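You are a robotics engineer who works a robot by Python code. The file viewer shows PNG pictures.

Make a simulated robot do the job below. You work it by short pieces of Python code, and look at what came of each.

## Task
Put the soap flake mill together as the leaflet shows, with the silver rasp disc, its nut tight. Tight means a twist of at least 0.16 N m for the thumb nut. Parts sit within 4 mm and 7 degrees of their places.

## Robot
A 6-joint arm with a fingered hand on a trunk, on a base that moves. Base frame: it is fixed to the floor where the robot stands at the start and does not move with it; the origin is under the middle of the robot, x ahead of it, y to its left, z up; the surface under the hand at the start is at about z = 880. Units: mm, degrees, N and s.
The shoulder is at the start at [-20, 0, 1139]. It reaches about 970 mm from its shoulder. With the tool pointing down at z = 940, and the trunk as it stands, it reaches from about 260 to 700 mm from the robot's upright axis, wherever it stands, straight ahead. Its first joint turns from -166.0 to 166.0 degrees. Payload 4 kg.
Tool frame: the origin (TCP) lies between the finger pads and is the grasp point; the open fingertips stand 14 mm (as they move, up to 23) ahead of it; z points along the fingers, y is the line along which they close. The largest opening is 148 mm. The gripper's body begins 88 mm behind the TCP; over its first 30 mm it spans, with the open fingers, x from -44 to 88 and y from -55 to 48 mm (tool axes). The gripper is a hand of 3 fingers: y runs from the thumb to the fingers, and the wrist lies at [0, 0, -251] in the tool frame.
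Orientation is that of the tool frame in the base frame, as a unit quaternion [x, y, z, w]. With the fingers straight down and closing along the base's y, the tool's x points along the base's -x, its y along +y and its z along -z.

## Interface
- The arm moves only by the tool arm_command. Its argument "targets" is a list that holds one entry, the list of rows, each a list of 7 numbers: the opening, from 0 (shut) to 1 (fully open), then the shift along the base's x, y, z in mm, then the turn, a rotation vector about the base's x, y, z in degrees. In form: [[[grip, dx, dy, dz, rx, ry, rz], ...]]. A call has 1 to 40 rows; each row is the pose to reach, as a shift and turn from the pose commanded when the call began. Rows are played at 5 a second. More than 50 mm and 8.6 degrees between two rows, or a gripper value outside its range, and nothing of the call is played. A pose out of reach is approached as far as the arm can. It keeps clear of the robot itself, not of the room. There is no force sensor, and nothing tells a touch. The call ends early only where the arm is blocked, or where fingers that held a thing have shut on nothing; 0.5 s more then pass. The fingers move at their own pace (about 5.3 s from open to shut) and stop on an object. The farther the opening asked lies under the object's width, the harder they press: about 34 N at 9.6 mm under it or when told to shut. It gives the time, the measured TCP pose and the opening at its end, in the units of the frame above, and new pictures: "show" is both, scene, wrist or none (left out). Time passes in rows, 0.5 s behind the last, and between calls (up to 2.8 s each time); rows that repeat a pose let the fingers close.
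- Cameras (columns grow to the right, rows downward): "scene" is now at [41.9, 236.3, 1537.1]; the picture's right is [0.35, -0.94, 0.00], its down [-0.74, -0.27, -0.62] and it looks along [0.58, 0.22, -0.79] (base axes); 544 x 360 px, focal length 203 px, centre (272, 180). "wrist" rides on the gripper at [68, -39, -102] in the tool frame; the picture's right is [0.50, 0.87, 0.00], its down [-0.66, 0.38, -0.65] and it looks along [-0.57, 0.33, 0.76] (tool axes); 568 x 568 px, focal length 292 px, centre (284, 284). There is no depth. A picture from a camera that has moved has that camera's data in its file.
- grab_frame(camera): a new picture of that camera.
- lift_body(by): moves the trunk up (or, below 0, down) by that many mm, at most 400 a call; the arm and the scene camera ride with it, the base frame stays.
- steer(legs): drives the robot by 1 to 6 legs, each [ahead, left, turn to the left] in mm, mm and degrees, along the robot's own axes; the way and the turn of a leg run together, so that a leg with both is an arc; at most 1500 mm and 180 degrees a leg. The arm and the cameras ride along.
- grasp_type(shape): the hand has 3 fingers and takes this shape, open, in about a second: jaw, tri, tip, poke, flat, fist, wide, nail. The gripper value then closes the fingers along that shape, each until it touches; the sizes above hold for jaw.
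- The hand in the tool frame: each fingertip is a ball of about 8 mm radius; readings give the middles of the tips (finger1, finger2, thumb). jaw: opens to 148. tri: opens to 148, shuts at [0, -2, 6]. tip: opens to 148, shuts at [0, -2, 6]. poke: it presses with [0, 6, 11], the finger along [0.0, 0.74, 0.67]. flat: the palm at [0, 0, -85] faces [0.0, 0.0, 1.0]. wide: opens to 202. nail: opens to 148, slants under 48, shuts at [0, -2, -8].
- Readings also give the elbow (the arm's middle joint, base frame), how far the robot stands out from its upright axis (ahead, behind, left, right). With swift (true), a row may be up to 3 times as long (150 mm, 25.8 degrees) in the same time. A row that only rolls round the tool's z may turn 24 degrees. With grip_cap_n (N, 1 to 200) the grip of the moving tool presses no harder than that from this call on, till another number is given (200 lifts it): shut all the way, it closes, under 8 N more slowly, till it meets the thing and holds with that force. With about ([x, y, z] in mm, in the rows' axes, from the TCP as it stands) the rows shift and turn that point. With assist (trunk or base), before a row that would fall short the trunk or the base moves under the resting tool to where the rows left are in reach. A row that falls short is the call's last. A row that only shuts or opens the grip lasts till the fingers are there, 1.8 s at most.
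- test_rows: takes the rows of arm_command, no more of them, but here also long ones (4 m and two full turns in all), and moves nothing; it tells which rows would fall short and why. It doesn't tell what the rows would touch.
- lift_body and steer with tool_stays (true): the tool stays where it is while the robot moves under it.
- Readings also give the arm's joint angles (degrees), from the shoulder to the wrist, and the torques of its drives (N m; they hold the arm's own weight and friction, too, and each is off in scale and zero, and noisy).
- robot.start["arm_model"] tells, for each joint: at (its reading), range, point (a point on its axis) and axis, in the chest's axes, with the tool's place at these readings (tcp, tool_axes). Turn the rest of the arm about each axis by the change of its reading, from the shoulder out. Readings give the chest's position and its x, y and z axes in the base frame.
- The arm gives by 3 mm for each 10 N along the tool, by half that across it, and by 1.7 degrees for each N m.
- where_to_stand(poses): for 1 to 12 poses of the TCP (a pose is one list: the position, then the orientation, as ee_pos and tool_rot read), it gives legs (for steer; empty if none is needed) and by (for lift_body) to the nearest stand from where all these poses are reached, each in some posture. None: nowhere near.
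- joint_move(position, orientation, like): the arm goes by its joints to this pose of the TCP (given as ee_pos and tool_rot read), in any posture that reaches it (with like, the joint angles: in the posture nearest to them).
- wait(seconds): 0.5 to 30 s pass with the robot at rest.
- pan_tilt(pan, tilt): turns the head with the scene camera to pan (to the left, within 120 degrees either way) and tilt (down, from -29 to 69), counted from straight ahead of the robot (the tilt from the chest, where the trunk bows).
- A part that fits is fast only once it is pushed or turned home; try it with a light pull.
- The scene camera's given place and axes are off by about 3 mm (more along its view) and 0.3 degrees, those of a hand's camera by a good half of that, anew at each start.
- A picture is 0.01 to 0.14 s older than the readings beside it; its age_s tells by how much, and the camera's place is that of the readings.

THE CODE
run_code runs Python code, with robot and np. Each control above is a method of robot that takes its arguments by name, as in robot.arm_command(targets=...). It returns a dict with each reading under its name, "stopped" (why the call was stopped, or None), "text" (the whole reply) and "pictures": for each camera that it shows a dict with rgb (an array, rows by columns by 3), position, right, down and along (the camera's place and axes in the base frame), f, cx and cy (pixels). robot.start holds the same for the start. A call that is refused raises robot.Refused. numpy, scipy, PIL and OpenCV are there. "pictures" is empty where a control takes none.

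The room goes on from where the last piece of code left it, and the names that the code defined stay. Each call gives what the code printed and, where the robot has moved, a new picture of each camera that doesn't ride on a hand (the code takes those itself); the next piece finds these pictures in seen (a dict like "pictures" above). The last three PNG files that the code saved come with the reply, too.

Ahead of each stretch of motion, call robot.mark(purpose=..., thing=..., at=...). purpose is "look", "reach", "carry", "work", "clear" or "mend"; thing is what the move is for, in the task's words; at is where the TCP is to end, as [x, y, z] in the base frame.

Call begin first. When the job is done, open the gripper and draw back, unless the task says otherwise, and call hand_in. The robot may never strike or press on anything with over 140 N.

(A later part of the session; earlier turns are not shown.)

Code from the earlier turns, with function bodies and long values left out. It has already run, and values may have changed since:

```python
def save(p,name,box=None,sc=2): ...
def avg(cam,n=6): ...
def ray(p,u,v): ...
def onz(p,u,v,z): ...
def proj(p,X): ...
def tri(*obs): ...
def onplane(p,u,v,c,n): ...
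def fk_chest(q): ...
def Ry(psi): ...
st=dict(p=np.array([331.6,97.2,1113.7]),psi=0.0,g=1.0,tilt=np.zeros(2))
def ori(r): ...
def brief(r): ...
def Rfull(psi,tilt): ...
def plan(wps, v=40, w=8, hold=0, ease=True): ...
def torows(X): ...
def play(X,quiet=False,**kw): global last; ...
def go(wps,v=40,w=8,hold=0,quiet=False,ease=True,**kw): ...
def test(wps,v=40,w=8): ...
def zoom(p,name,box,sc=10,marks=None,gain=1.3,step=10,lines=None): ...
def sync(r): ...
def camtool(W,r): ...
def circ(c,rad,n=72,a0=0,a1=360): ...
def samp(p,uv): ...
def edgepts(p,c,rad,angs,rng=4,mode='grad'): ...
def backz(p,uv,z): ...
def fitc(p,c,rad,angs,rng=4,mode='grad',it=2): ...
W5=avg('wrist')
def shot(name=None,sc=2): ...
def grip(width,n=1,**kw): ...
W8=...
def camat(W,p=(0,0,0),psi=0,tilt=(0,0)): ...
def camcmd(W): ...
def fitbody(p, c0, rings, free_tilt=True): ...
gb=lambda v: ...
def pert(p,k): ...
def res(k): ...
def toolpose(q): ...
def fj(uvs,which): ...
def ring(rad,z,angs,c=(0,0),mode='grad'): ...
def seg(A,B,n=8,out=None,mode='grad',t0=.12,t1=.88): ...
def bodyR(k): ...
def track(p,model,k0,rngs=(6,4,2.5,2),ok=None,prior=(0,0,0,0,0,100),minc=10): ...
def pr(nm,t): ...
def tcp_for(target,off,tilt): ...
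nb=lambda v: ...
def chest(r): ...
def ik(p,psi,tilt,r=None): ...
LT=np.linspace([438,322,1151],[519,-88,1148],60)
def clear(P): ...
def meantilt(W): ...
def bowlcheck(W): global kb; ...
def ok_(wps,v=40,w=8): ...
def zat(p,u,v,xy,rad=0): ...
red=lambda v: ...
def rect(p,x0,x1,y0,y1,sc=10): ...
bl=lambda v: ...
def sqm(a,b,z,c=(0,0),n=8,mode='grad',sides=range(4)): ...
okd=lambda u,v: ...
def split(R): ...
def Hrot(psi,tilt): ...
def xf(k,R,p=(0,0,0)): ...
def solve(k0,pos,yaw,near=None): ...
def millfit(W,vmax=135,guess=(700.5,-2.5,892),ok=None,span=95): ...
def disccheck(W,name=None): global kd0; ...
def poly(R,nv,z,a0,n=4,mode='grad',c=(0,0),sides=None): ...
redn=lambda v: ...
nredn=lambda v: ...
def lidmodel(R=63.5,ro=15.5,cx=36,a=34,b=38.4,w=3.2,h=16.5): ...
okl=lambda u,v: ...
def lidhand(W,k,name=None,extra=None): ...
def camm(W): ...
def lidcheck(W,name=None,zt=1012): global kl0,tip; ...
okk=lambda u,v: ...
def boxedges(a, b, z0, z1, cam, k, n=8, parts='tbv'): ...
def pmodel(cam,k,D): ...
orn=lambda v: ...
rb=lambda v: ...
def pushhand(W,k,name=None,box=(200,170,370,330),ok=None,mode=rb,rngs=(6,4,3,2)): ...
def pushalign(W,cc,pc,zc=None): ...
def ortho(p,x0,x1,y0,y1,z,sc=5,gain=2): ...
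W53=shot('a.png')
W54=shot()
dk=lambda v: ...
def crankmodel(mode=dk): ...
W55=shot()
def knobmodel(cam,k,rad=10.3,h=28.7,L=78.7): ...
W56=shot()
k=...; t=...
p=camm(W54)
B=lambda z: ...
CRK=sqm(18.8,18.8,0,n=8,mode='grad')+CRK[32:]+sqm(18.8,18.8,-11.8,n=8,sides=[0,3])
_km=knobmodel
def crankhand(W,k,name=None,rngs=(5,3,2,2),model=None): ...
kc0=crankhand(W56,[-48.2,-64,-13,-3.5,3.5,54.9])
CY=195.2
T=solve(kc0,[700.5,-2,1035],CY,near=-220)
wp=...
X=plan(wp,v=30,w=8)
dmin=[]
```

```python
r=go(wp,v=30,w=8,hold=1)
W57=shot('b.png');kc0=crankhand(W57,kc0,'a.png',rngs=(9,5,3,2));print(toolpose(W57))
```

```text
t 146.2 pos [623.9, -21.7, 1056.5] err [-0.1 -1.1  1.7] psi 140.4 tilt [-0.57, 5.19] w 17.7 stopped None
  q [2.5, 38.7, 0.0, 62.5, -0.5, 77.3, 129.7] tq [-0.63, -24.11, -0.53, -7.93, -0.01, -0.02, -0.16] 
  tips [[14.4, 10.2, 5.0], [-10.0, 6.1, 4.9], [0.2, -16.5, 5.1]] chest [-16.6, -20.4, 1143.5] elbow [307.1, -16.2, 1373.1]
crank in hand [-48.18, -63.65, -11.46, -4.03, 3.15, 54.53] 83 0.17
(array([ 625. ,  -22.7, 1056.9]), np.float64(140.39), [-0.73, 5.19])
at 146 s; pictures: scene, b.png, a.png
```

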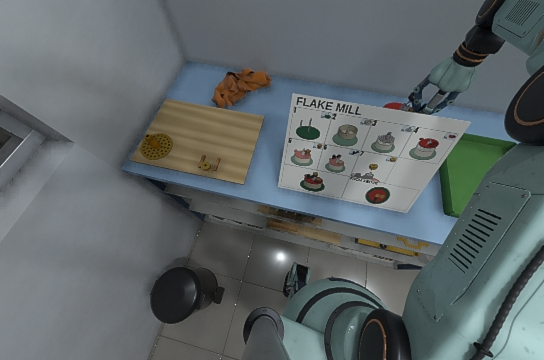

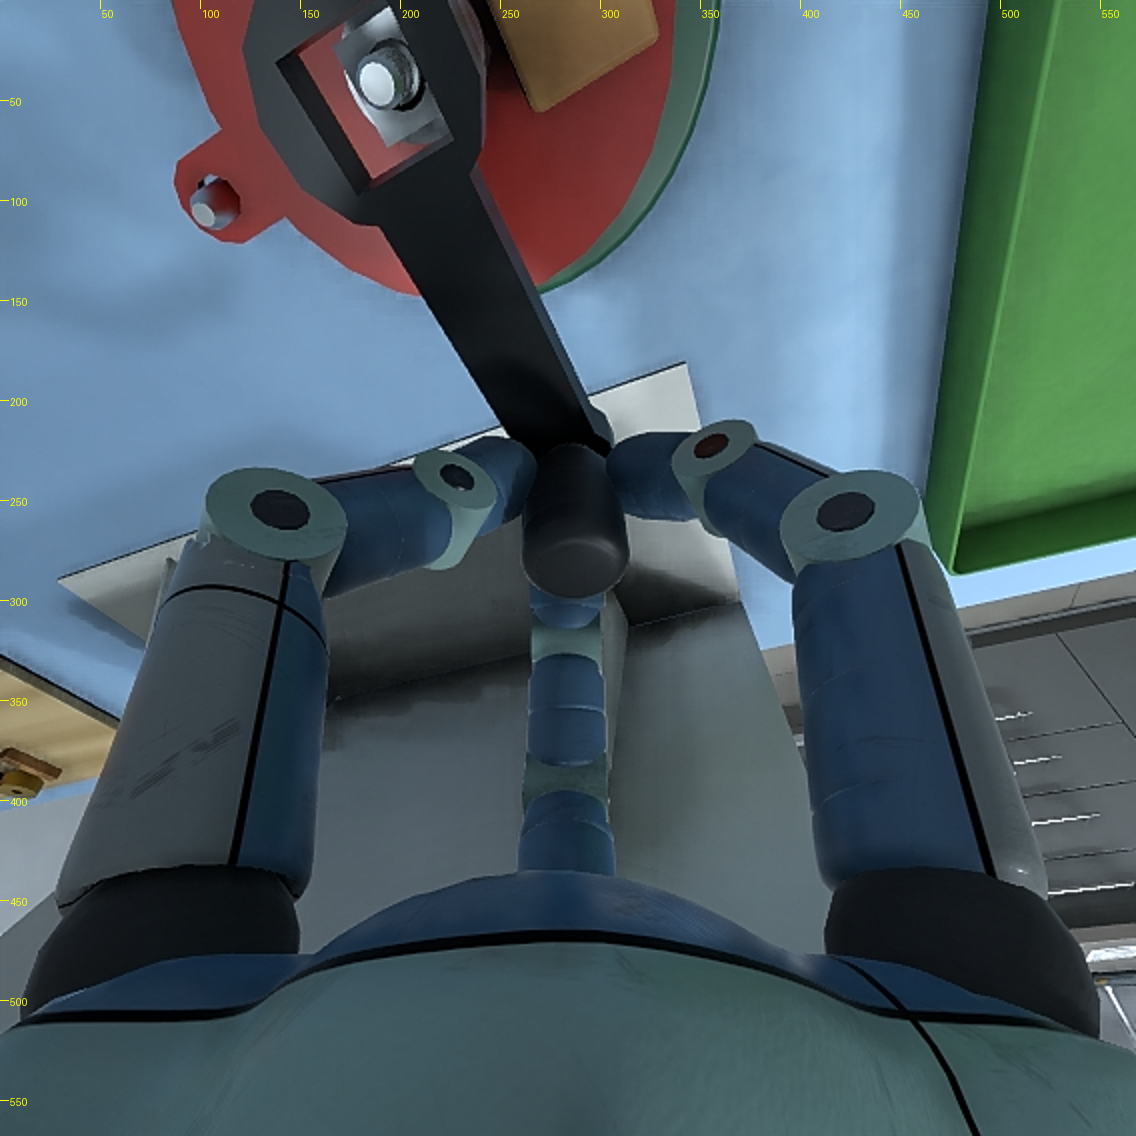

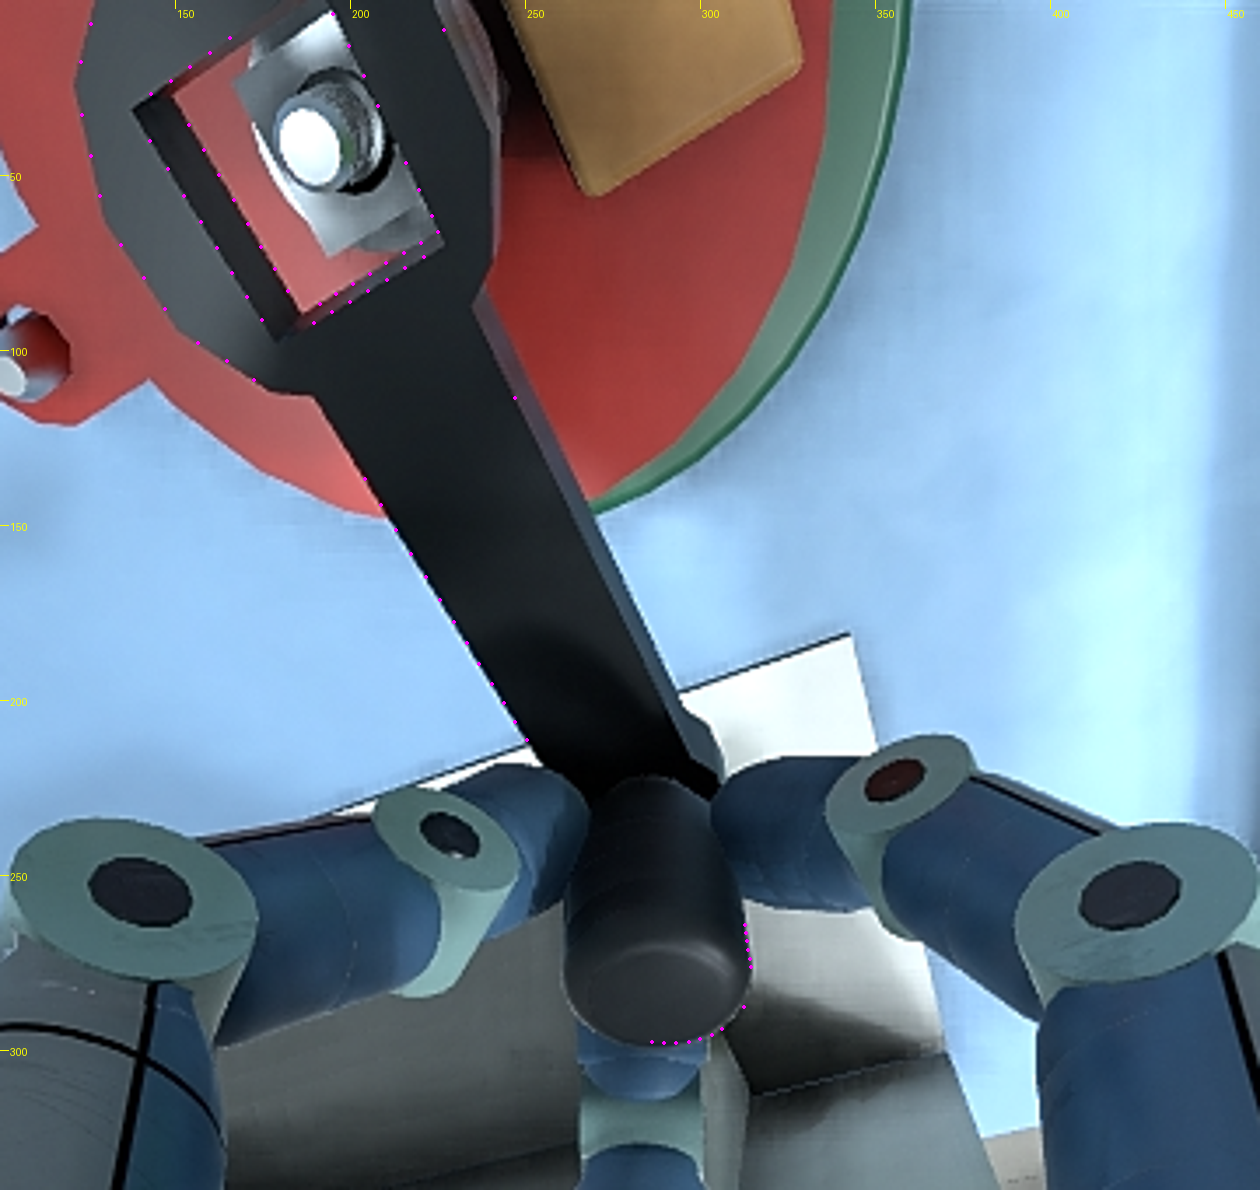

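```python
p=camm(W57)
A=onz(p,193.6,73.5,993.3);B=onz(p,166.6,24,993.3);e=(A-B)/np.linalg.norm(A-B);n_=np.array([-e[1],e[0],0])
c=(A+B)/2+9*n_;print(A,B,np.linalg.norm(A-B),np.degrees(np.arctan2(e[1],e[0]))%360,c,'tip',onz(p,188.5,41.5,1011))
print(xf(kc0,Hrot(st['psi'],meantilt(W57)),st['p']))
T=solve(kc0,[c[0],c[1],1008.3],CY)
r=go([(T[0],T[1],T[2]+16,*T[3:]),T],v=6,hold=1)
W58=shot();kc0=crankhand(W58,kc0);print(toolpose(W58))
def crankview(W,name,sq=None):
    p=camm(W);k=xf(kc0,Hrot(st['psi'],meantilt(W)),st['p']);print('crank',k.round(2).tolist())
    C=np.array([[1,1],[1,-1],[-1,-1],[-1,1],[1,1]])
    L=[proj(p,bodyR(k).apply(np.c_[C*9.4,[z]*5])+k[:3]) for z in (-11.8,)]
    mk=None if sq is None else proj(p,bodyR(sq).apply(np.c_[C*9,[0]*5])+sq[:3])
    zoom(W,name,(125,0,245,110),10,gain=1.6,lines=L,marks=mk);return p,k
p,k=crankview(W58,'a.png',np.r_[c,0,0,CY])
```

```text
[688.8   7.6 993.3] [706.1  11.9 993.3] 17.730845636542057 193.86775728924167 [699.6   1.  993.3] tip [ 700.7    1.2 1011. ]
[ 700.4   -2.6 1036.1    0.5    0.2 -165.3]
t 148.1 pos [623.1, -18.4, 1027.5] err [-0.2 -1.   0.7] psi 141.0 tilt [-1.17, 4.91] w 18.1 stopped None
  q [1.9, 39.7, 0.0, 65.4, -1.0, 73.2, 130.0] tq [-0.1, -25.01, -0.52, -7.62, 0.05, -0.05, -0.13] 
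  tips [[14.4, 10.2, 5.0], [-10.0, 6.1, 4.9], [0.2, -16.5, 5.1]] chest [-16.6, -20.5, 1143.5] elbow [313.5, -16.6, 1369.5]
crank in hand [-48.05, -63.84, -11.39, -4.05, 3.11, 54.6] 91 0.21
(array([ 624.5,  -18.7, 1028.9]), np.float64(140.98), [-1.2, 4.97])
crank [699.65, 1.22, 1008.4, -0.01, -0.01, -164.73]
at 148 s; pictures: scene, a.png
```

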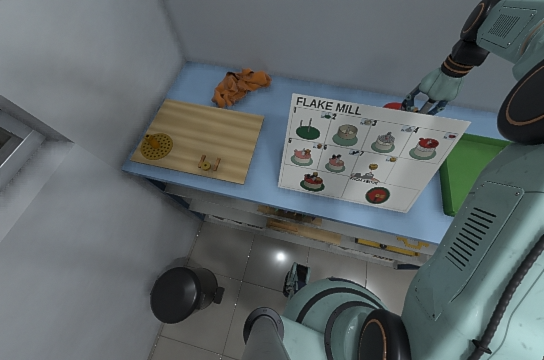

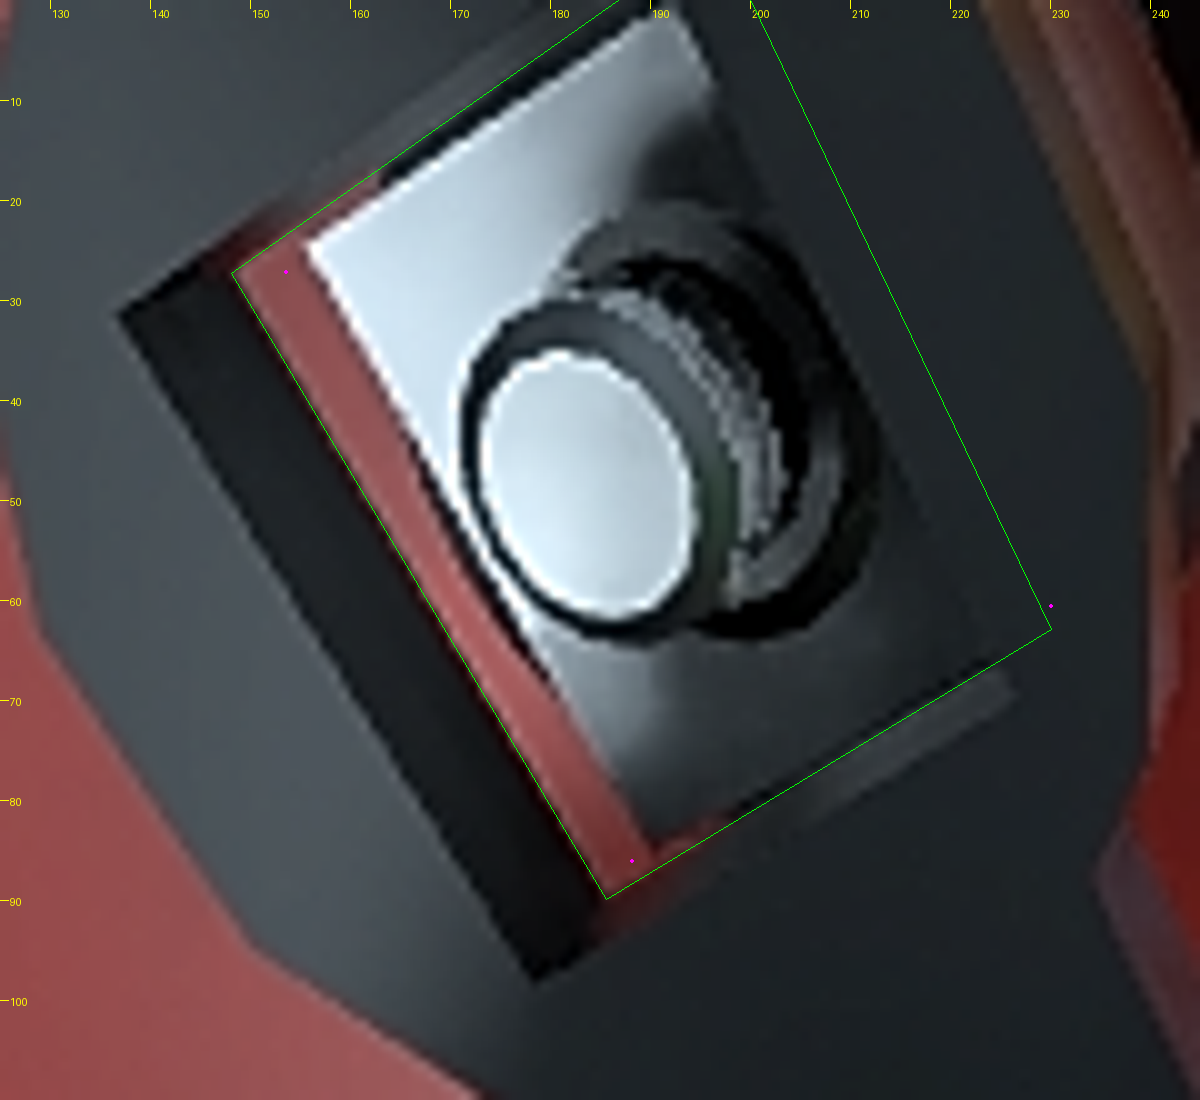

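```python
for z in (992,993.3,994.5):
    A=onz(p,190.5,85,z);B=onz(p,155.2,24.2,z);C=onz(p,191,0.5,z);e=(A-B)/np.linalg.norm(A-B);n_=np.array([-e[1],e[0],0])
    c=(A+B)/2+9*n_;print(z,np.linalg.norm(A-B).round(2),np.degrees(np.arctan2(e[1],e[0]))%360,np.degrees(np.arctan2(*(C-B)[1::-1]))%360,c.round(2).tolist())
    if z==993.3: cc=c
d=cc[:2]-k[:2];print(d.round(2).tolist());assert np.abs(d).max()<1.5
p0=st['p'].copy()
r=go([tuple(p0+[d[0],d[1],-1]),tuple(p0+[d[0],d[1],-7])],v=2,ease=False)
W59=shot();kc1=kc0.copy();kc0=crankhand(W59,kc0);p,k=crankview(W59,'a.png',np.r_[cc,0,0,CY]);print(toolpose(W59))
```

```text
992 18.63 195.2147823624637 284.05672420062655 [699.88, 0.47, 992.0]
993.3 18.44 195.21478236246378 284.0567242006267 [700.0, 0.1, 993.3]
994.5 18.27 195.21478236246375 284.05672420062683 [700.1, -0.24, 994.5]
[0.35, -1.12]
t 149.4 pos [625.4, -19.7, 1021.9] err [ 1.7 -1.2  2.1] psi 141.0 tilt [-1.17, 4.91] w 18.1 stopped None
  q [2.0, 40.1, 0.0, 65.7, -1.0, 72.5, 129.9] tq [-0.33, -24.48, -0.67, -7.3, 0.03, -0.14, -0.13] 
  tips [[14.4, 10.2, 5.0], [-10.0, 6.1, 4.9], [0.5, -15.0, 5.2]] chest [-16.6, -20.5, 1143.5] elbow [311.7, -13.3, 1370.2]
crank in hand [-47.61, -64.02, -11.72, -5.01, 2.3, 54.88] 83 0.17
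crank [699.74, 0.51, 1001.06, 1.25, 0.01, -164.5]
(array([ 625.1,  -20.8, 1021.9]), np.float64(140.93), [-1.21, 5.01])
at 149 s; pictures: scene, a.png
```

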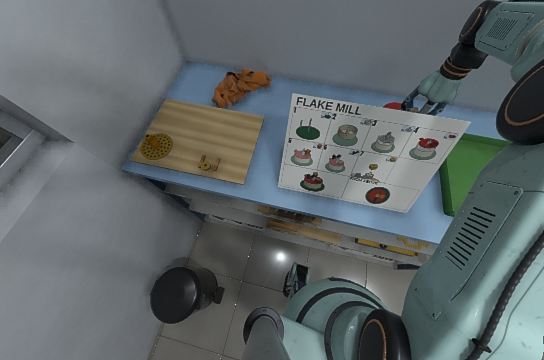

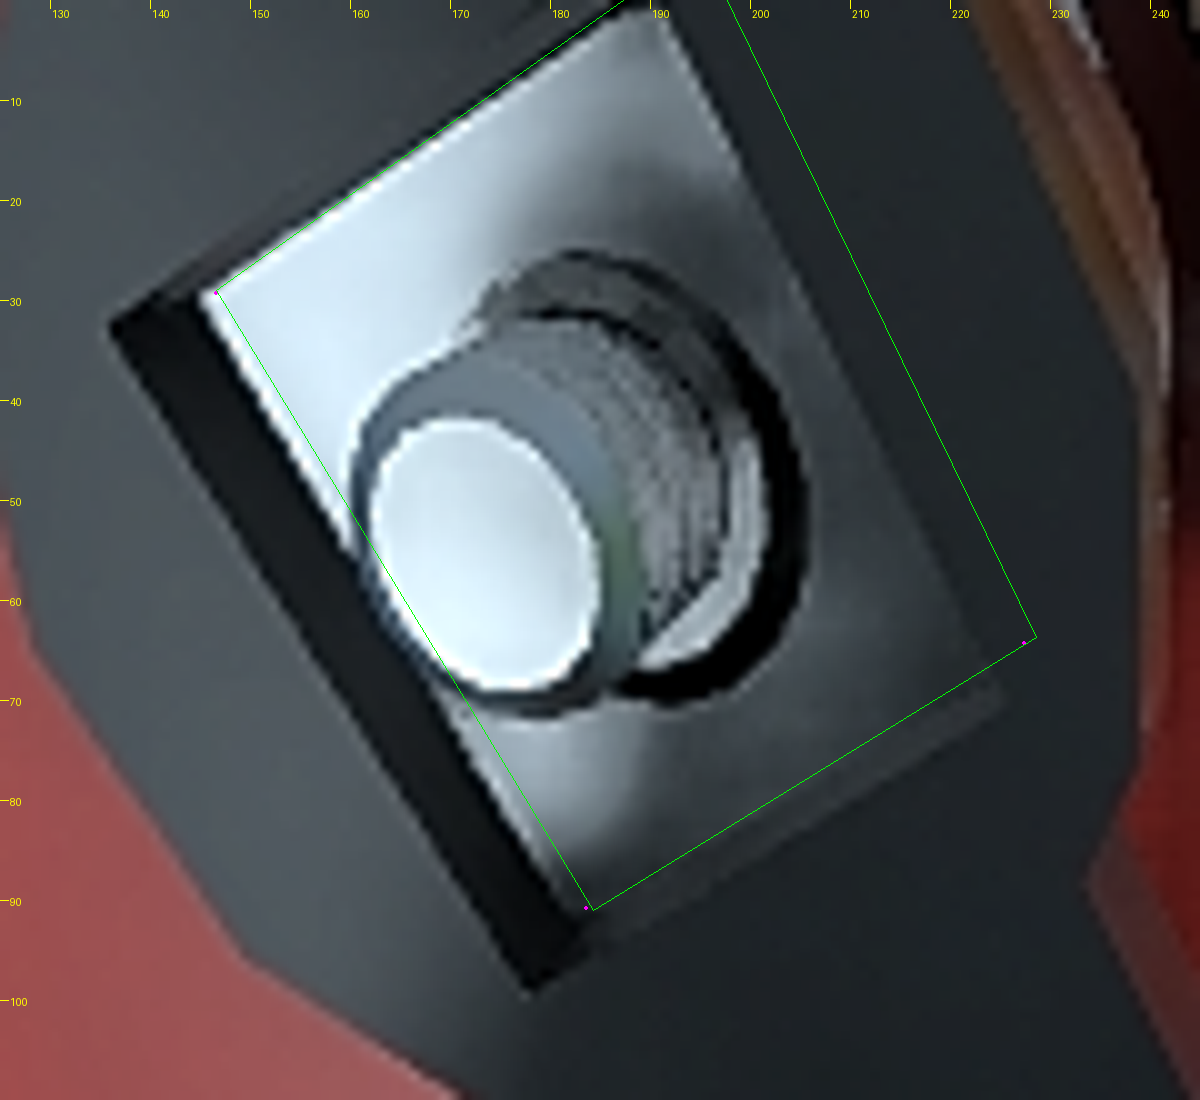

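```python
r=go([tuple(st['p']+[0,0.5,-8.3])],v=2.2,ease=False)
W60=shot();kc0=crankhand(W60,kc0);p,k=crankview(W60,'a.png',np.r_[cc,0,0,CY]);print(toolpose(W60))
zoom(W60,'a.png',(110,0,260,130),8,gain=1.7)
```

```text
t 150.7 pos [625.0, -18.1, 1011.9] err [ 1.3 -0.1  0.4] psi 141.0 tilt [-1.17, 4.91] w 18.1 stopped None
  q [1.9, 40.5, 0.0, 66.4, -1.0, 71.4, 130.0] tq [-0.57, -24.65, -0.53, -7.18, 0.15, -0.22, -0.13] 
  tips [[14.4, 10.2, 5.0], [-10.0, 6.1, 4.9], [0.5, -15.0, 5.2]] chest [-16.7, -20.6, 1143.5] elbow [316.0, -15.3, 1368.1]
crank in hand [-47.73, -64.22, -14.09, -2.5, 0.42, 55.08] 80 0.28
crank [699.75, 1.02, 990.35, 0.44, 3.07, -164.31]
(array([ 625.3,  -20.3, 1013.1]), np.float64(140.86), [-1.38, 5.04])
at 151 s; pictures: scene, a.png
```

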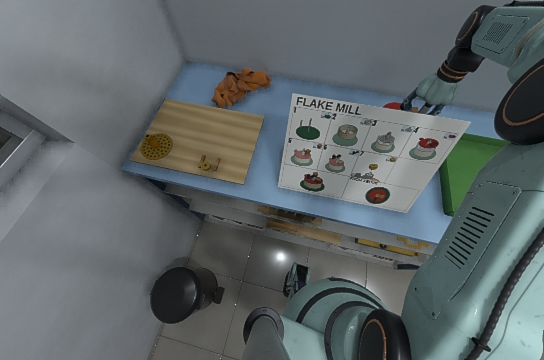

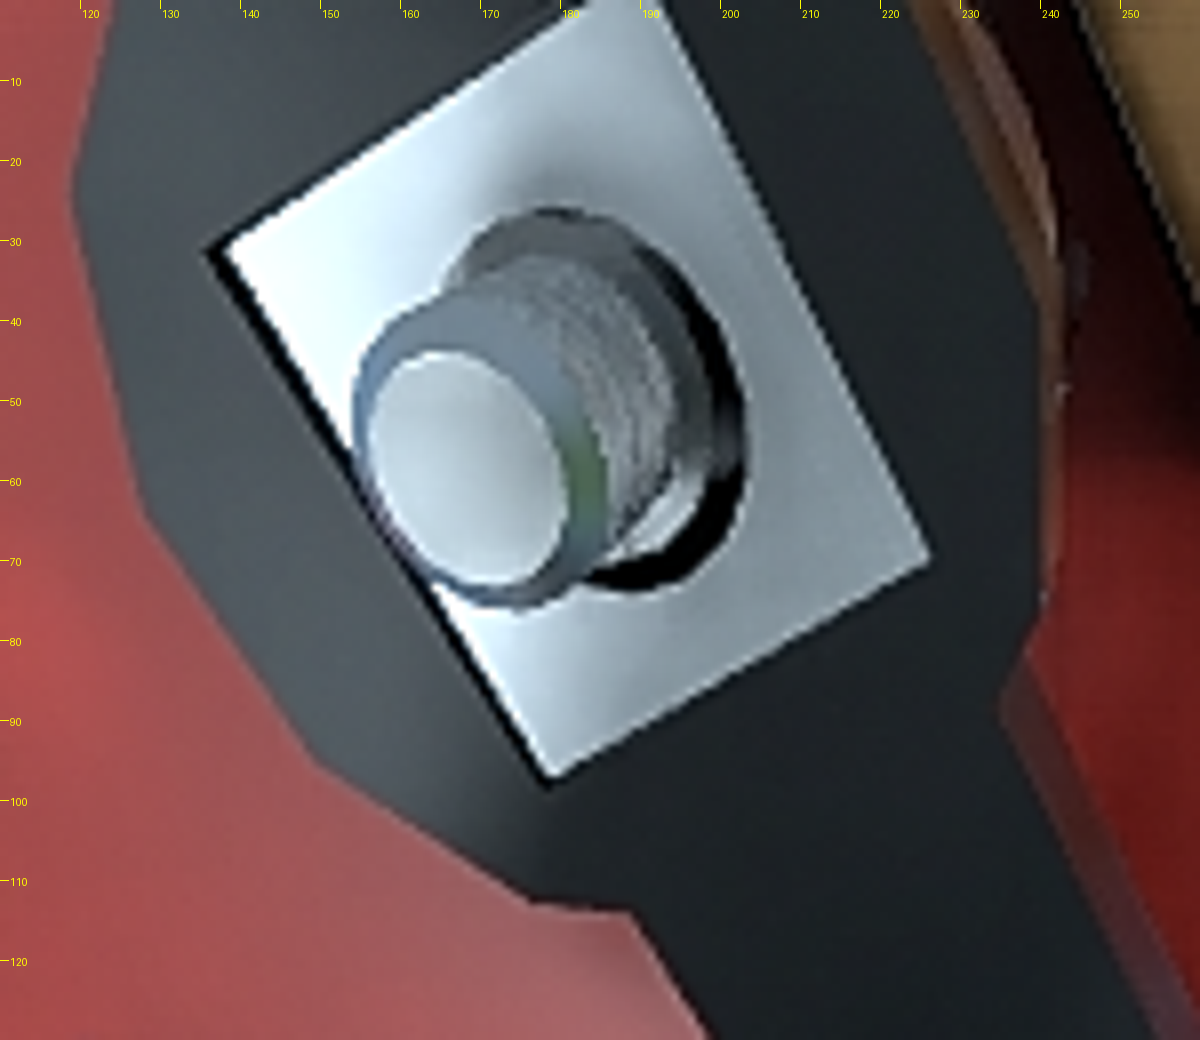

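```python
CRK2=[m for m in CRK if m[0][2]==0][32:]
CRK2=[(a,b,c_,nredn) for a,b,c_,_ in CRK2 if a[1]<0]+seg([-9.4,-9.4,0],[9.4,-9.4,0],8,out=[0,-1,0],mode='rise')+[(a,b,c_,'grad') for a,b,c_,_ in CRK2 if a[1]>0]
kc0=crankhand(W60,[-47.6,-64,-11.7,-4.5,2.7,54.9],model=CRK2,rngs=(3,2,2));p=camm(W60);k=xf(kc0,Hrot(st['psi'],meantilt(W60)),st['p']);print(k)
print('square z',tri((camm(W58),155.2,24.2),(p,137.8,30.8)),[np.linalg.norm(onz(p,137.8,30.8,z)-onz(p,179.2,97.3,z)).round(2) for z in (991,992,993,994)])
robot.mark(purpose='clear',thing='crank',at=[650,0,1062])
r=grip(40,1)
r=go([(626,-17,1045,st['psi'],44,-0.5,2),(650,0,1065,-205,50,0,0)],v=18,w=6)
W61=shot('a.png');print(toolpose(W61))
```

```text
crank in hand [-48.33, -63.49, -9.52, -5.47, 3.55, 54.37] 65 0.18
[ 700.1    0.2  994.9    0.8   -1.2 -165. ]
square z (array([ 706.7,    9.1, 1000.5]), [0.1, 0.1]) [np.float64(18.82), np.float64(18.66), np.float64(18.49), np.float64(18.33)]
t 151.8 pos [625.1, -18.0, 1011.7] err [1.4 0.  0.2] psi 141.0 tilt [-1.17, 4.91] w 41.0 stopped None
  q [1.9, 40.5, 0.0, 66.4, -1.0, 71.4, 130.0] tq [-0.29, -24.34, -0.43, -7.53, 0.06, -0.05, -0.16] 
  tips [[24.8, 15.6, 5.3], [-24.6, 13.9, 6.9], [-1.1, -28.1, 4.7]] chest [-16.6, -20.5, 1143.5] elbow [316.0, -15.3, 1368.1]
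t 153.4 pos [649.4, -1.0, 1066.0] err [-0.6 -1.   1. ] psi 155.2 tilt [-0.06, 0.25] w 50.4 stopped None
  q [0.7, 39.1, 0.0, 59.9, 0.0, 74.5, 116.5] tq [-0.18, -24.82, -0.49, -7.53, 0.03, -0.2, -0.08] 
  tips [[27.5, 16.6, 6.4], [-27.4, 16.8, 5.4], [0.3, -32.9, 6.1]] chest [-16.6, -20.5, 1143.5] elbow [308.3, -10.2, 1372.1]
(array([ 651.2,   -0.8, 1065. ]), np.float64(155.18), [-0.22, 0.16])
at 153 s; pictures: scene, a.png
```

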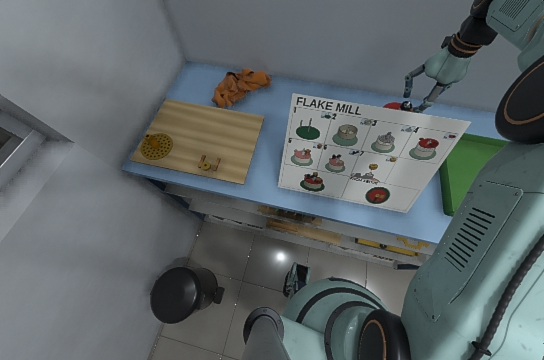

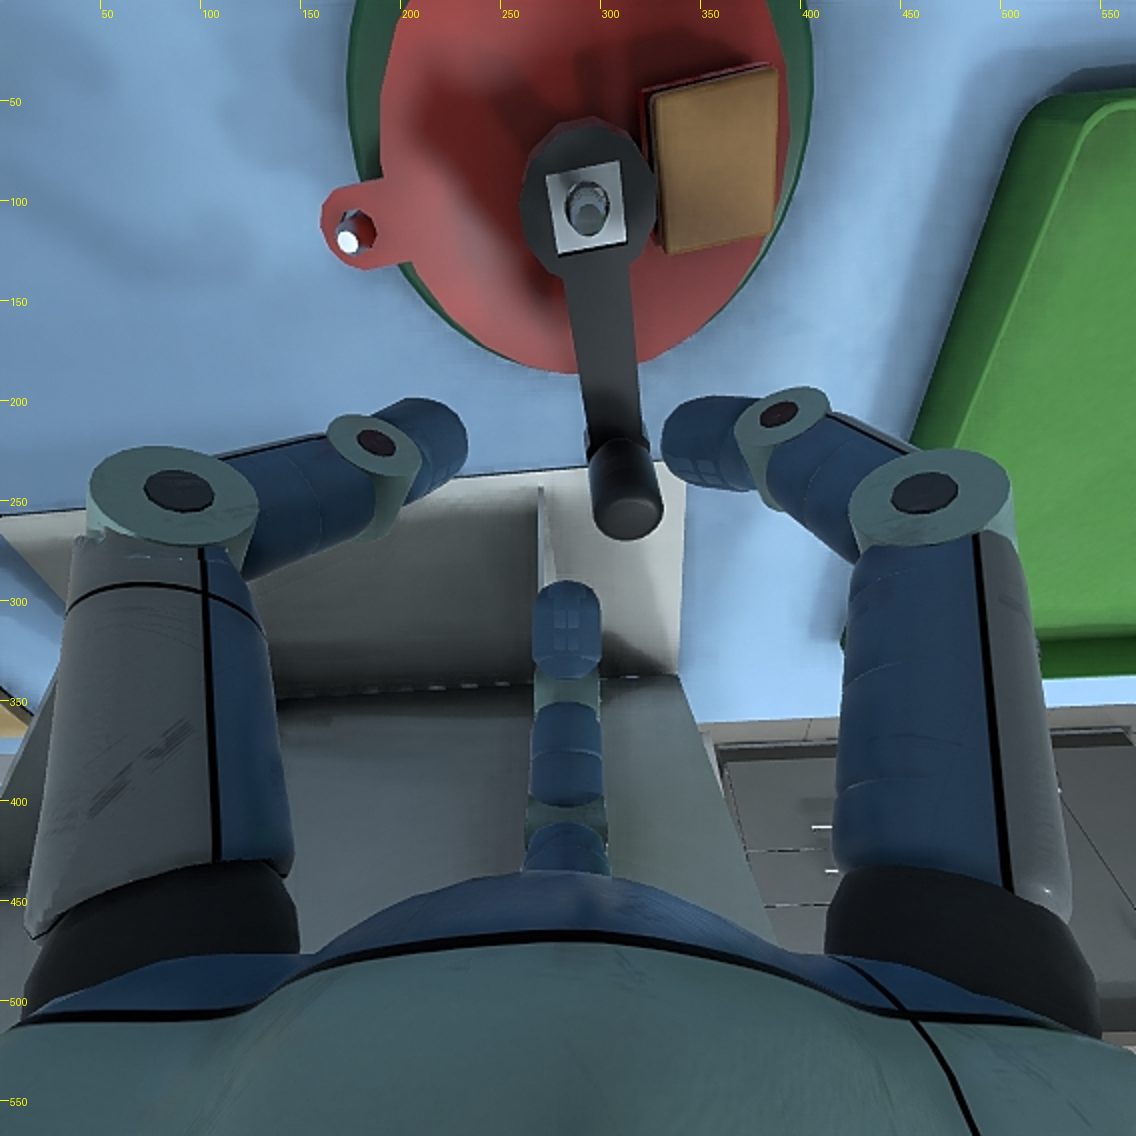

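```python
k=np.array([701,-1.5,995,0,0,195.2])
M=poly(17.5,12,0,15,3,nredn,sides=range(0,8))+seg([17,-8.95,0],[66,-8.95,0],14,out=[0,-1,0],mode='grad')+seg([17,8.95,0],[66,8.95,0],14,out=[0,1,0],mode='grad')+_km(W61,k,9.45,29.7,79.7)
t=track(W61,M,k,prior=(0,)*6,rngs=(8,5,3,2));pr('crank',t)
t2=track(W61,sqm(18.3,18.3,0,n=10,mode='fall'),t[0]*[1,1,1,0,0,1],prior=(0,0,0,100,100,0),rngs=(4,3,2));pr('square',t2)
zoom(W61,'b.png',(240,45,360,285),5,marks=np.vstack([t[3],t2[3]]),gain=1.6)
robot.mark(purpose='reach',thing='thumb nut',at=[262,554,906])
wp=[(650,130,1065,-175,50),(610,320,1055,-125),(510,470,1030,-78),(370,540,995,-40),(262,553,955,-20,50)]
ok_(wp+[(262,553,906)]);r=go(wp)
W62=shot('a.png');print(toolpose(W62))
ortho(camm(W62),215,325,500,610,903,10,1.6).save('c.png')
```

```text
crank [701.28, -0.98, 998.7, 2.36, -6.46, 194.62] 68 0.18
square [700.47, -1.02, 990.71, 0.0, -0.0, 195.05] 40 0.37
t 158.8 pos [260.5, 553.0, 956.2] err [-1.5 -0.   1.2] psi -20.1 tilt [0.32, -0.17] w 50.4 stopped None
  q [-65.1, 46.2, 0.0, 72.8, -7.3, 58.0, 1.3] tq [-2.18, -24.08, -0.49, -7.36, 0.13, -0.03, -0.18] 
  tips [[27.5, 16.6, 6.4], [-27.4, 16.8, 5.4], [0.3, -32.9, 6.1]] chest [-16.8, -20.6, 1143.5] elbow [151.3, 257.0, 1355.7]
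(array([260.2, 554.5, 955.2]), np.float64(-20.19), [0.41, -0.17])
at 159 s; pictures: scene, b.png, a.png, c.png
```

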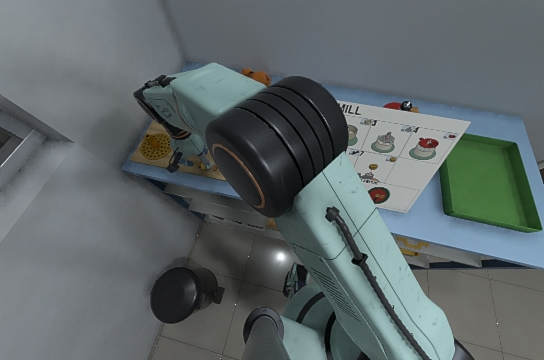

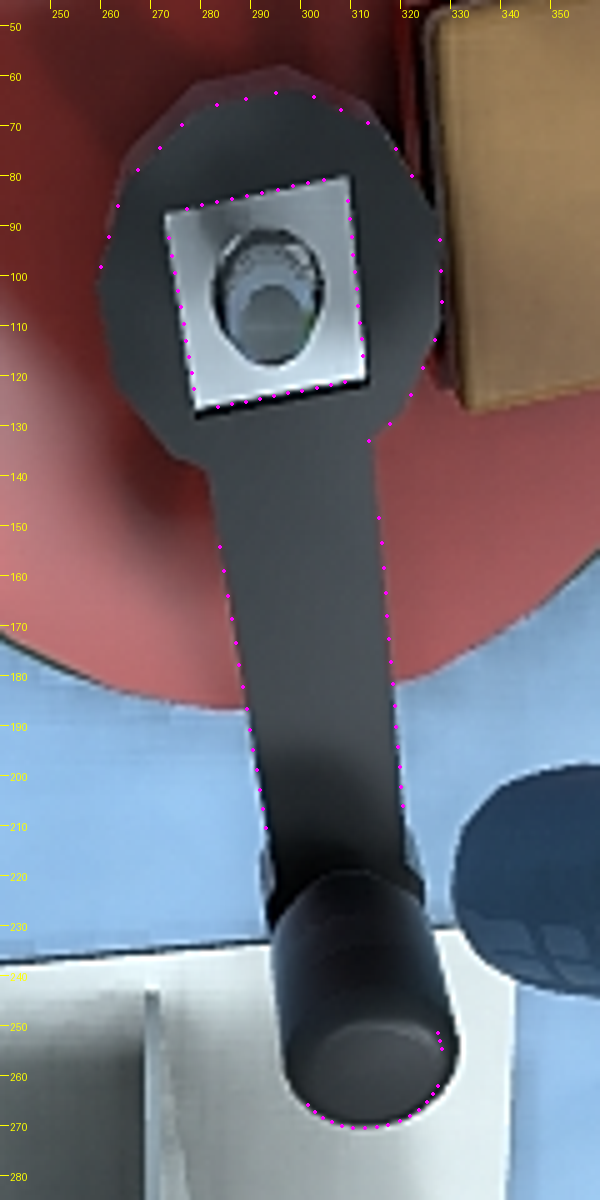

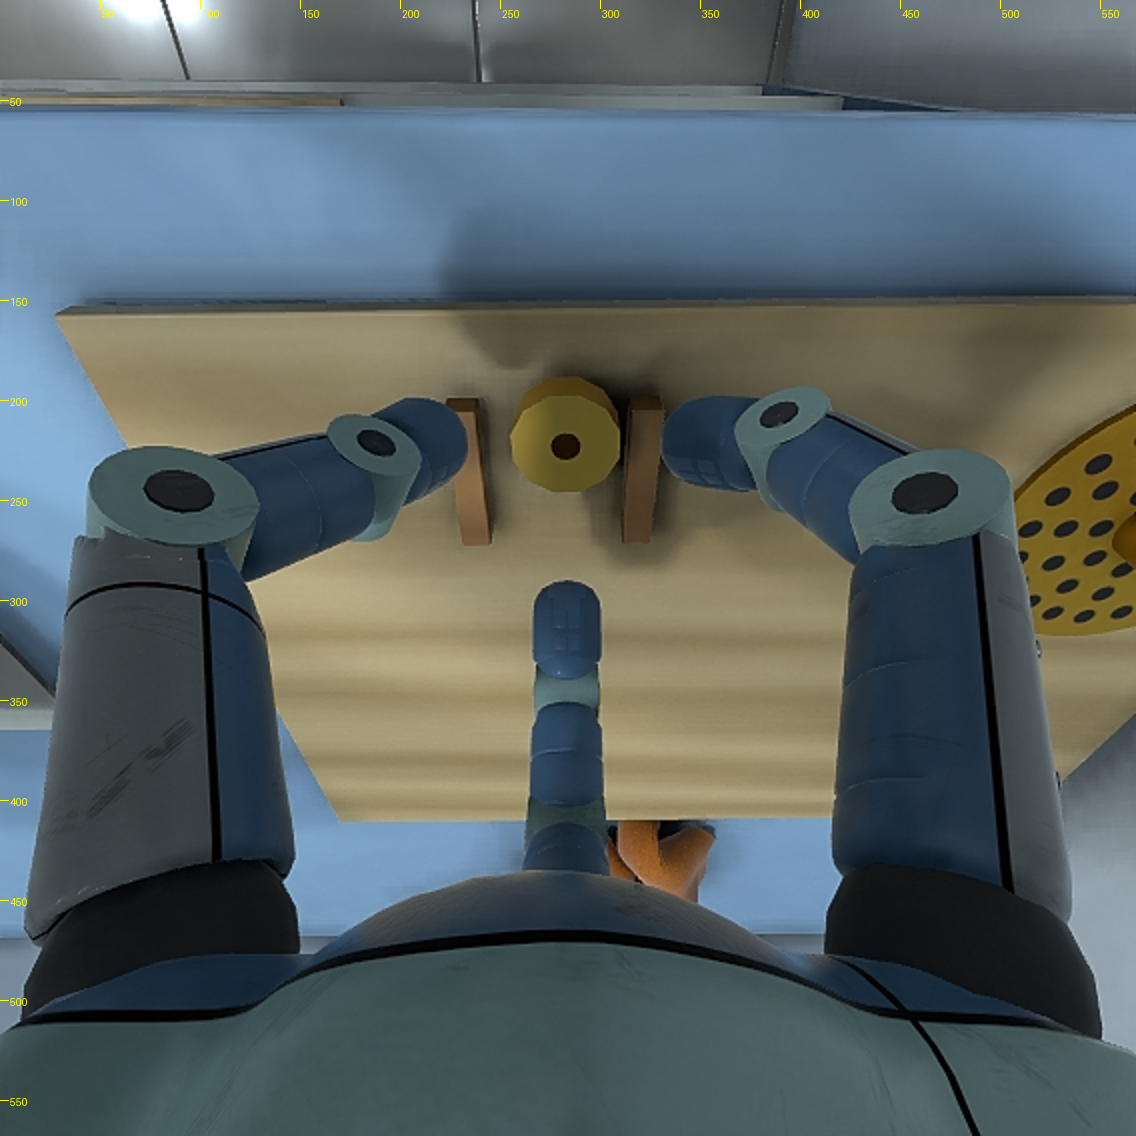

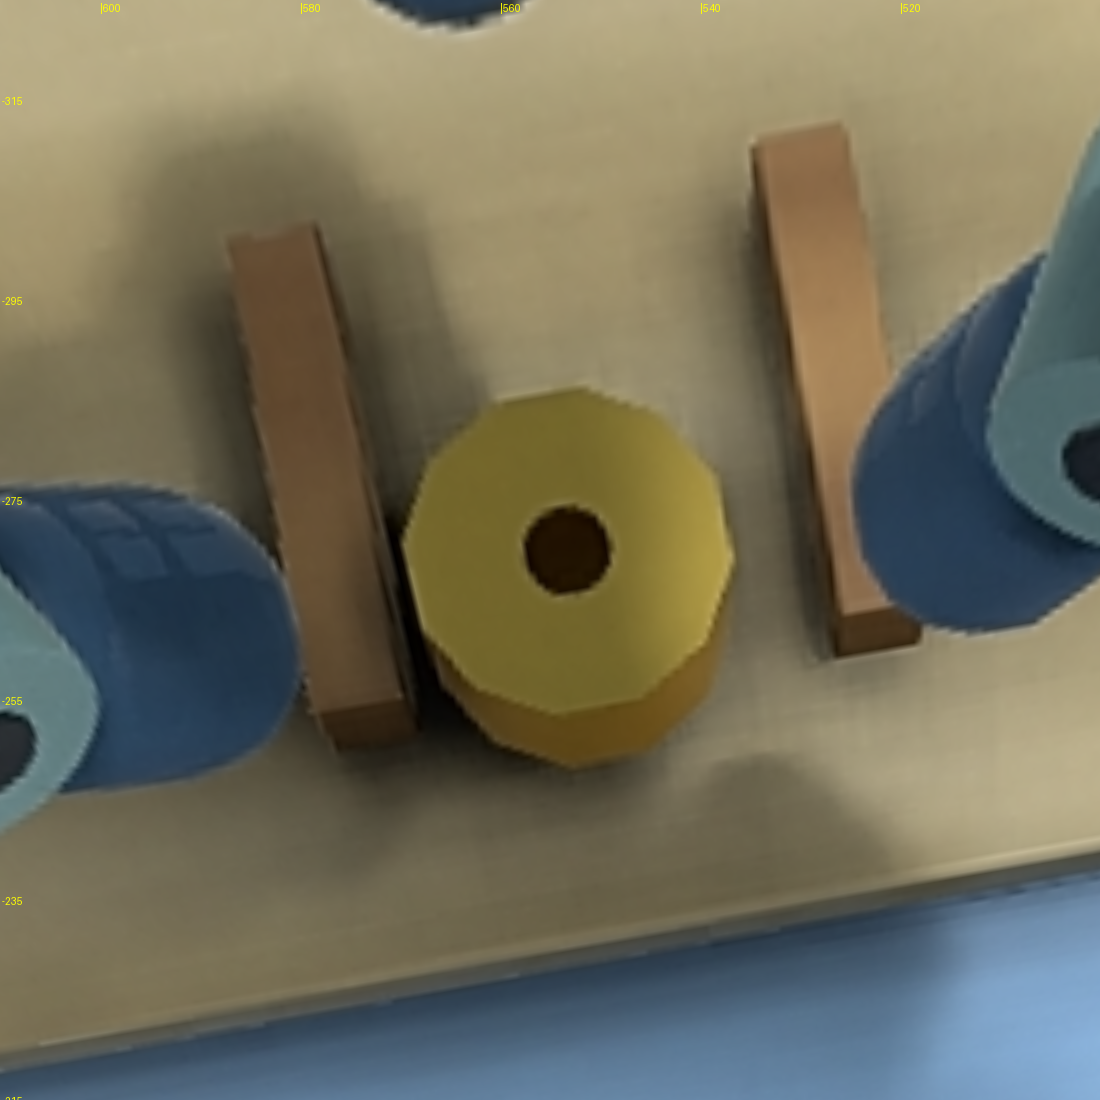

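```python
hc=onz(W61,293.6,103.5,995);print('hub',hc,'knob base',[ (z,np.linalg.norm(onz(W61,308,219,z)[:2]-hc[:2]).round(1)) for z in (989,991,993,995)])
h53=np.array([262.7,607.1]);print('on board',np.linalg.norm(onz(W53,288,199.5,902.5)[:2]-[272.3,686.2]))
print('knob top',[(z,np.linalg.norm(onz(W61,313.5,270.7,z)[:2]-hc[:2]).round(1)) for z in (1018,1020,1022,1024)])
print('nut top',tri((W5,487.3,54.3),(W8,516.7,31.3),(W62,283,223.3)))
print('rail tops',tri((W5,392,102),(W62,246,272)),tri((W5,452.5,148.5),(W62,325,271.5)),tri((W5,521,71),(W62,331.5,204)))
p=camm(W62);zoom(W62,'a.png',(215,180,345,280),10,gain=1.7)
```

```text
hub [701.7  -0.7 995. ] knob base [(989, np.float64(69.3)), (991, np.float64(68.2)), (993, np.float64(67.1)), (995, np.float64(66.0))]
on board 11.196271184404651
knob top [(1018, np.float64(91.1)), (1020, np.float64(89.5)), (1022, np.float64(87.9)), (1024, np.float64(86.3))]
nut top (array([265.5, 553.5, 906.8]), [1.2, 0.4, 1.2])
rail tops (array([312.2, 535.3, 897.9]), [1.4, 1.4]) (array([302.1, 589.4, 898.9]), [1.0, 1.0]) (array([253.2, 580.2, 898.4]), [0.9, 0.9])
at 159 s; pictures: a.png
```

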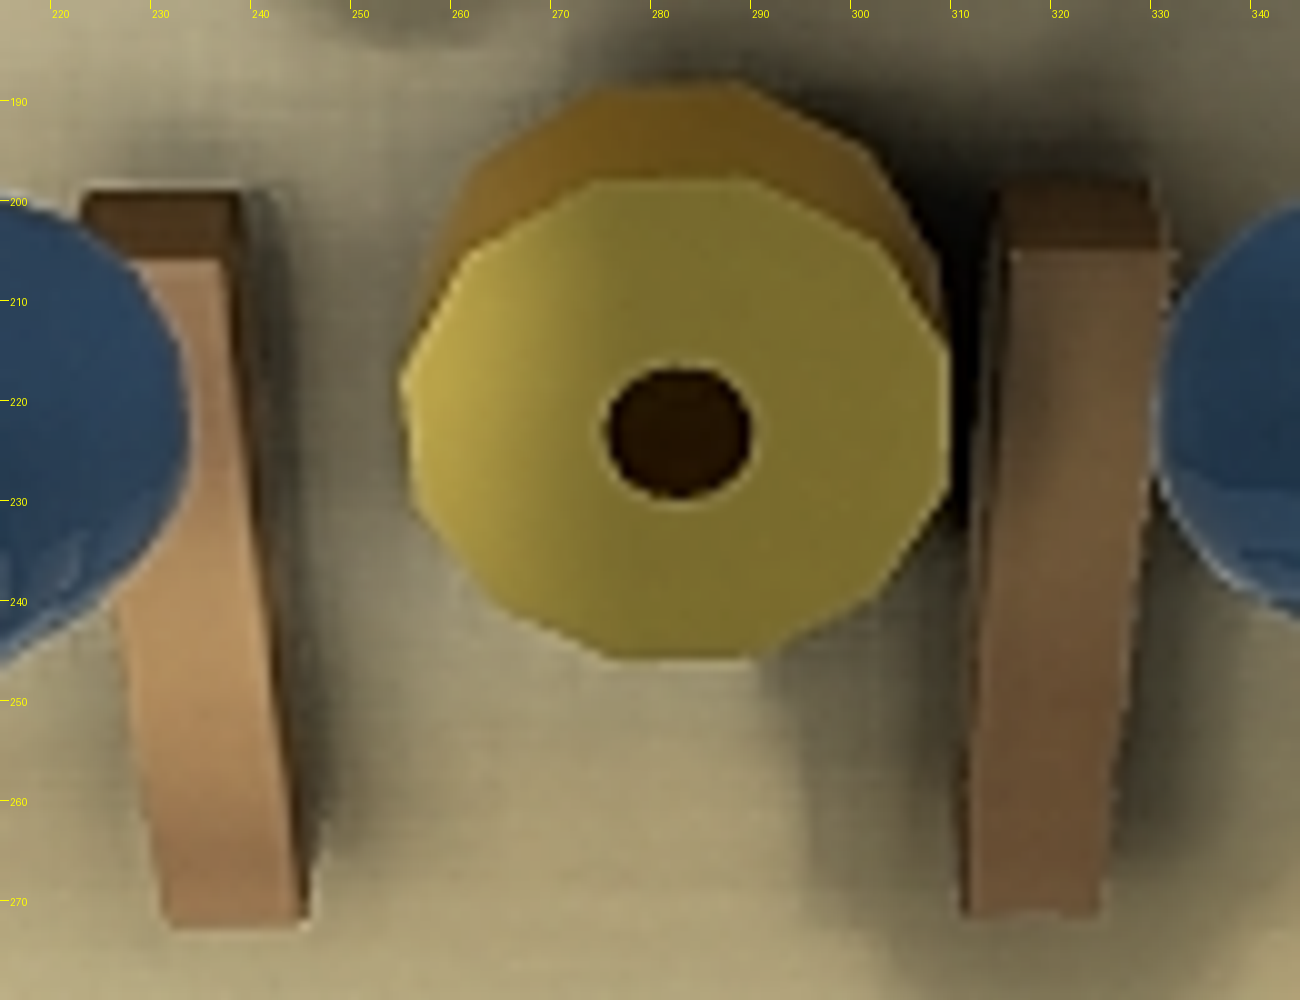

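```python
zb=890.3
nb_=onz(p,282,188.3,zb);nt=zat(p,282,197.6,nb_[:2]);print('nut near edge',nb_,nt)
NC=onz(p,282.9,223.2,nt[2]);print('centre',NC)
V=backz(p,[(274,197.8),(290,197.4),(303,204.3),(310,215.7),(309.8,228.3),(302.5,239.3),(290.5,245.8),(276,246),(263.7,240.4),(256,229.8),(255,217),(261.7,205.6)],nt[2])-NC
print(np.linalg.norm(V,axis=1),np.degrees(np.arctan2(V[:,1],V[:,0]))%30,'hole',fitc(p,NC,4.3,np.r_[0:360:15],2,'rise')[:3])
e=np.array([np.cos(np.radians(10)),np.sin(np.radians(10)),0]);l=np.array([-e[1],e[0],0])
RC=[onz(p,*uv,zb) for uv in ((314.5,198.3),(330,198),(239,199),(223,199))];print([((X-NC)@e,(X-NC)@l) for X in RC],zat(p,316,205,RC[0][:2]))
boxes=[((RC[0]-NC)@e,(RC[0]-NC)@l,(RC[1]-NC)@l),((RC[2]-NC)@e,(RC[3]-NC)@l,(RC[2]-NC)@l)]
def gap(pt,h):
    return min(np.linalg.norm([max(a-pt[0],0),max(l0-pt[1],pt[1]-l1,0),max(h-8,0)]) for a,l0,l1 in boxes)-8
for off in (0,-2,-4):
  for th in (-10,0,5,10,15,20):
    out=[]
    for a in np.radians(th+np.array([0,120,240])):
        u=np.array([np.cos(a),np.sin(a)]);o=np.array([off,0]);rc=-o@u+np.sqrt((o@u)**2-o@o+24**2)
        out.append(round(min(gap(o+u*rr,9.5) for rr in (rc,29)),1))
    print(off,th,out)
```

```text
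nut near edge [254.2 550.  890.3] [254.2 550.  902.9]
centre [269.9 553.3 902.9]
[16.6 16.6 16.5 16.5 16.5 16.4 16.6 16.6 16.8 16.8 16.7 16.4] [27.2 26.1 26.4 27.1 27.9 27.2 26.5 24.8 25.  25.3 25.9 26.9] hole (array([270. , 553.3, 902.9]), 4.37, 0.07)
[(np.float64(-9.7156297606674), np.float64(19.077214245230103)), (np.float64(-9.890038681895772), np.float64(28.40316297120301)), (np.float64(-9.349752222581852), np.float64(-26.43311510840735)), (np.float64(-9.36672339339761), np.float64(-36.07194100266285))] [256.9 570.5 899.3]
0 -10 [np.float64(13.4), np.float64(-6.5), np.float64(2.2)]
0 0 [np.float64(11.1), np.float64(-5.3), np.float64(-2.5)]
0 5 [np.float64(8.6), np.float64(-3.7), np.float64(-4.7)]
0 10 [np.float64(6.1), np.float64(-2.1), np.float64(-6.4)]
0 15 [np.float64(3.7), np.float64(-0.3), np.float64(-6.5)]
0 20 [np.float64(1.3), np.float64(1.5), np.float64(-6.5)]
-2 -10 [np.float64(13.4), np.float64(-6.5), np.float64(3.7)]
-2 0 [np.float64(11.1), np.float64(-4.0), np.float64(-0.6)]
-2 5 [np.float64(8.6), np.float64(-2.4), np.float64(-2.9)]
-2 10 [np.float64(6.1), np.float64(-0.8), np.float64(-5.0)]
-2 15 [np.float64(3.7), np.float64(0.9), np.float64(-6.5)]
-2 20 [np.float64(1.3), np.float64(2.7), np.float64(-6.5)]
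-4 -10 [np.float64(13.4), np.float64(-5.6), np.float64(5.2)]
-4 0 [np.float64(11.1), np.float64(-2.6), np.float64(1.4)]
-4 5 [np.float64(8.6), np.float64(-1.1), np.float64(-0.9)]
-4 10 [np.float64(6.1), np.float64(0.5), np.float64(-3.2)]
-4 15 [np.float64(3.7), np.float64(2.2), np.float64(-5.4)]
-4 20 [np.float64(1.3), np.float64(3.8), np.float64(-6.5)]
at 159 s; pictures: none, as the robot has not moved
```

```python
yl=lambda v:300*(v[:,1]-v[:,2])/(v[:,1]+v[:,2]+30)
def nutmodel(cam,k,bottom=True):
    k=np.array(k,float);cb=bodyR(k).inv().apply(cam['position']-k[:3]);ac=np.degrees(np.arctan2(cb[1],cb[0]))
    dd=lambda i:abs((30*i+15-ac+180)%360-180)
    m=ring(4.37,0,np.r_[0:360:10],mode='rise')+poly(16.6,12,0,0,5,yl,sides=[i for i in range(12) if dd(i)>75])+poly(16.6,12,0,0,5,'grad',sides=[i for i in range(12) if dd(i)<50])
    if bottom: m+=poly(16.6,12,-12.6,0,5,yl,sides=[i for i in range(12) if dd(i)<50])
    return m
kn=np.r_[NC,0,0,26.4];t=track(p,nutmodel(p,kn),kn,prior=(0,)*6,rngs=(3,2));pr('nut',t)
G=NC-8.5*e
wp=[(G[0],G[1],935,-19,55),(G[0],G[1],908.5,-19,55)];r=go(wp,v=9,grip_cap_n=10)
W63=shot();p=camm(W63);t=track(p,nutmodel(p,kn),kn,prior=(0,0,0,100,100,0),rngs=(8,5,3,2));pr('nut',t);print(toolpose(W63))
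zoom(W63,'a.png',(160,160,410,350),5,marks=t[3],gain=1.6)
```

```text
nut [269.13, 553.28, 904.58, 2.37, 1.95, 27.69] 101 0.19
t 160.7 pos [263.5, 551.0, 910.2] err [ 2.  -0.8  1.7] psi -18.9 tilt [0.34, -0.06] w 55.3 stopped None
  q [-64.4, 49.7, 0.0, 74.1, -7.5, 53.3, 0.1] tq [-2.38, -24.39, -0.47, -6.51, 0.04, -0.18, -0.16] 
  tips [[31.0, 17.5, 5.8], [-31.9, 17.9, 6.0], [0.0, -34.2, 6.7]] chest [-16.7, -20.5, 1143.5] elbow [161.4, 266.4, 1337.1]
nut [266.93, 554.06, 904.7, 0.0, -0.0, 24.94] 100 0.41
(array([261.6, 550.1, 911.2]), np.float64(-18.87), [0.25, -0.02])
at 161 s; pictures: scene, a.png
```

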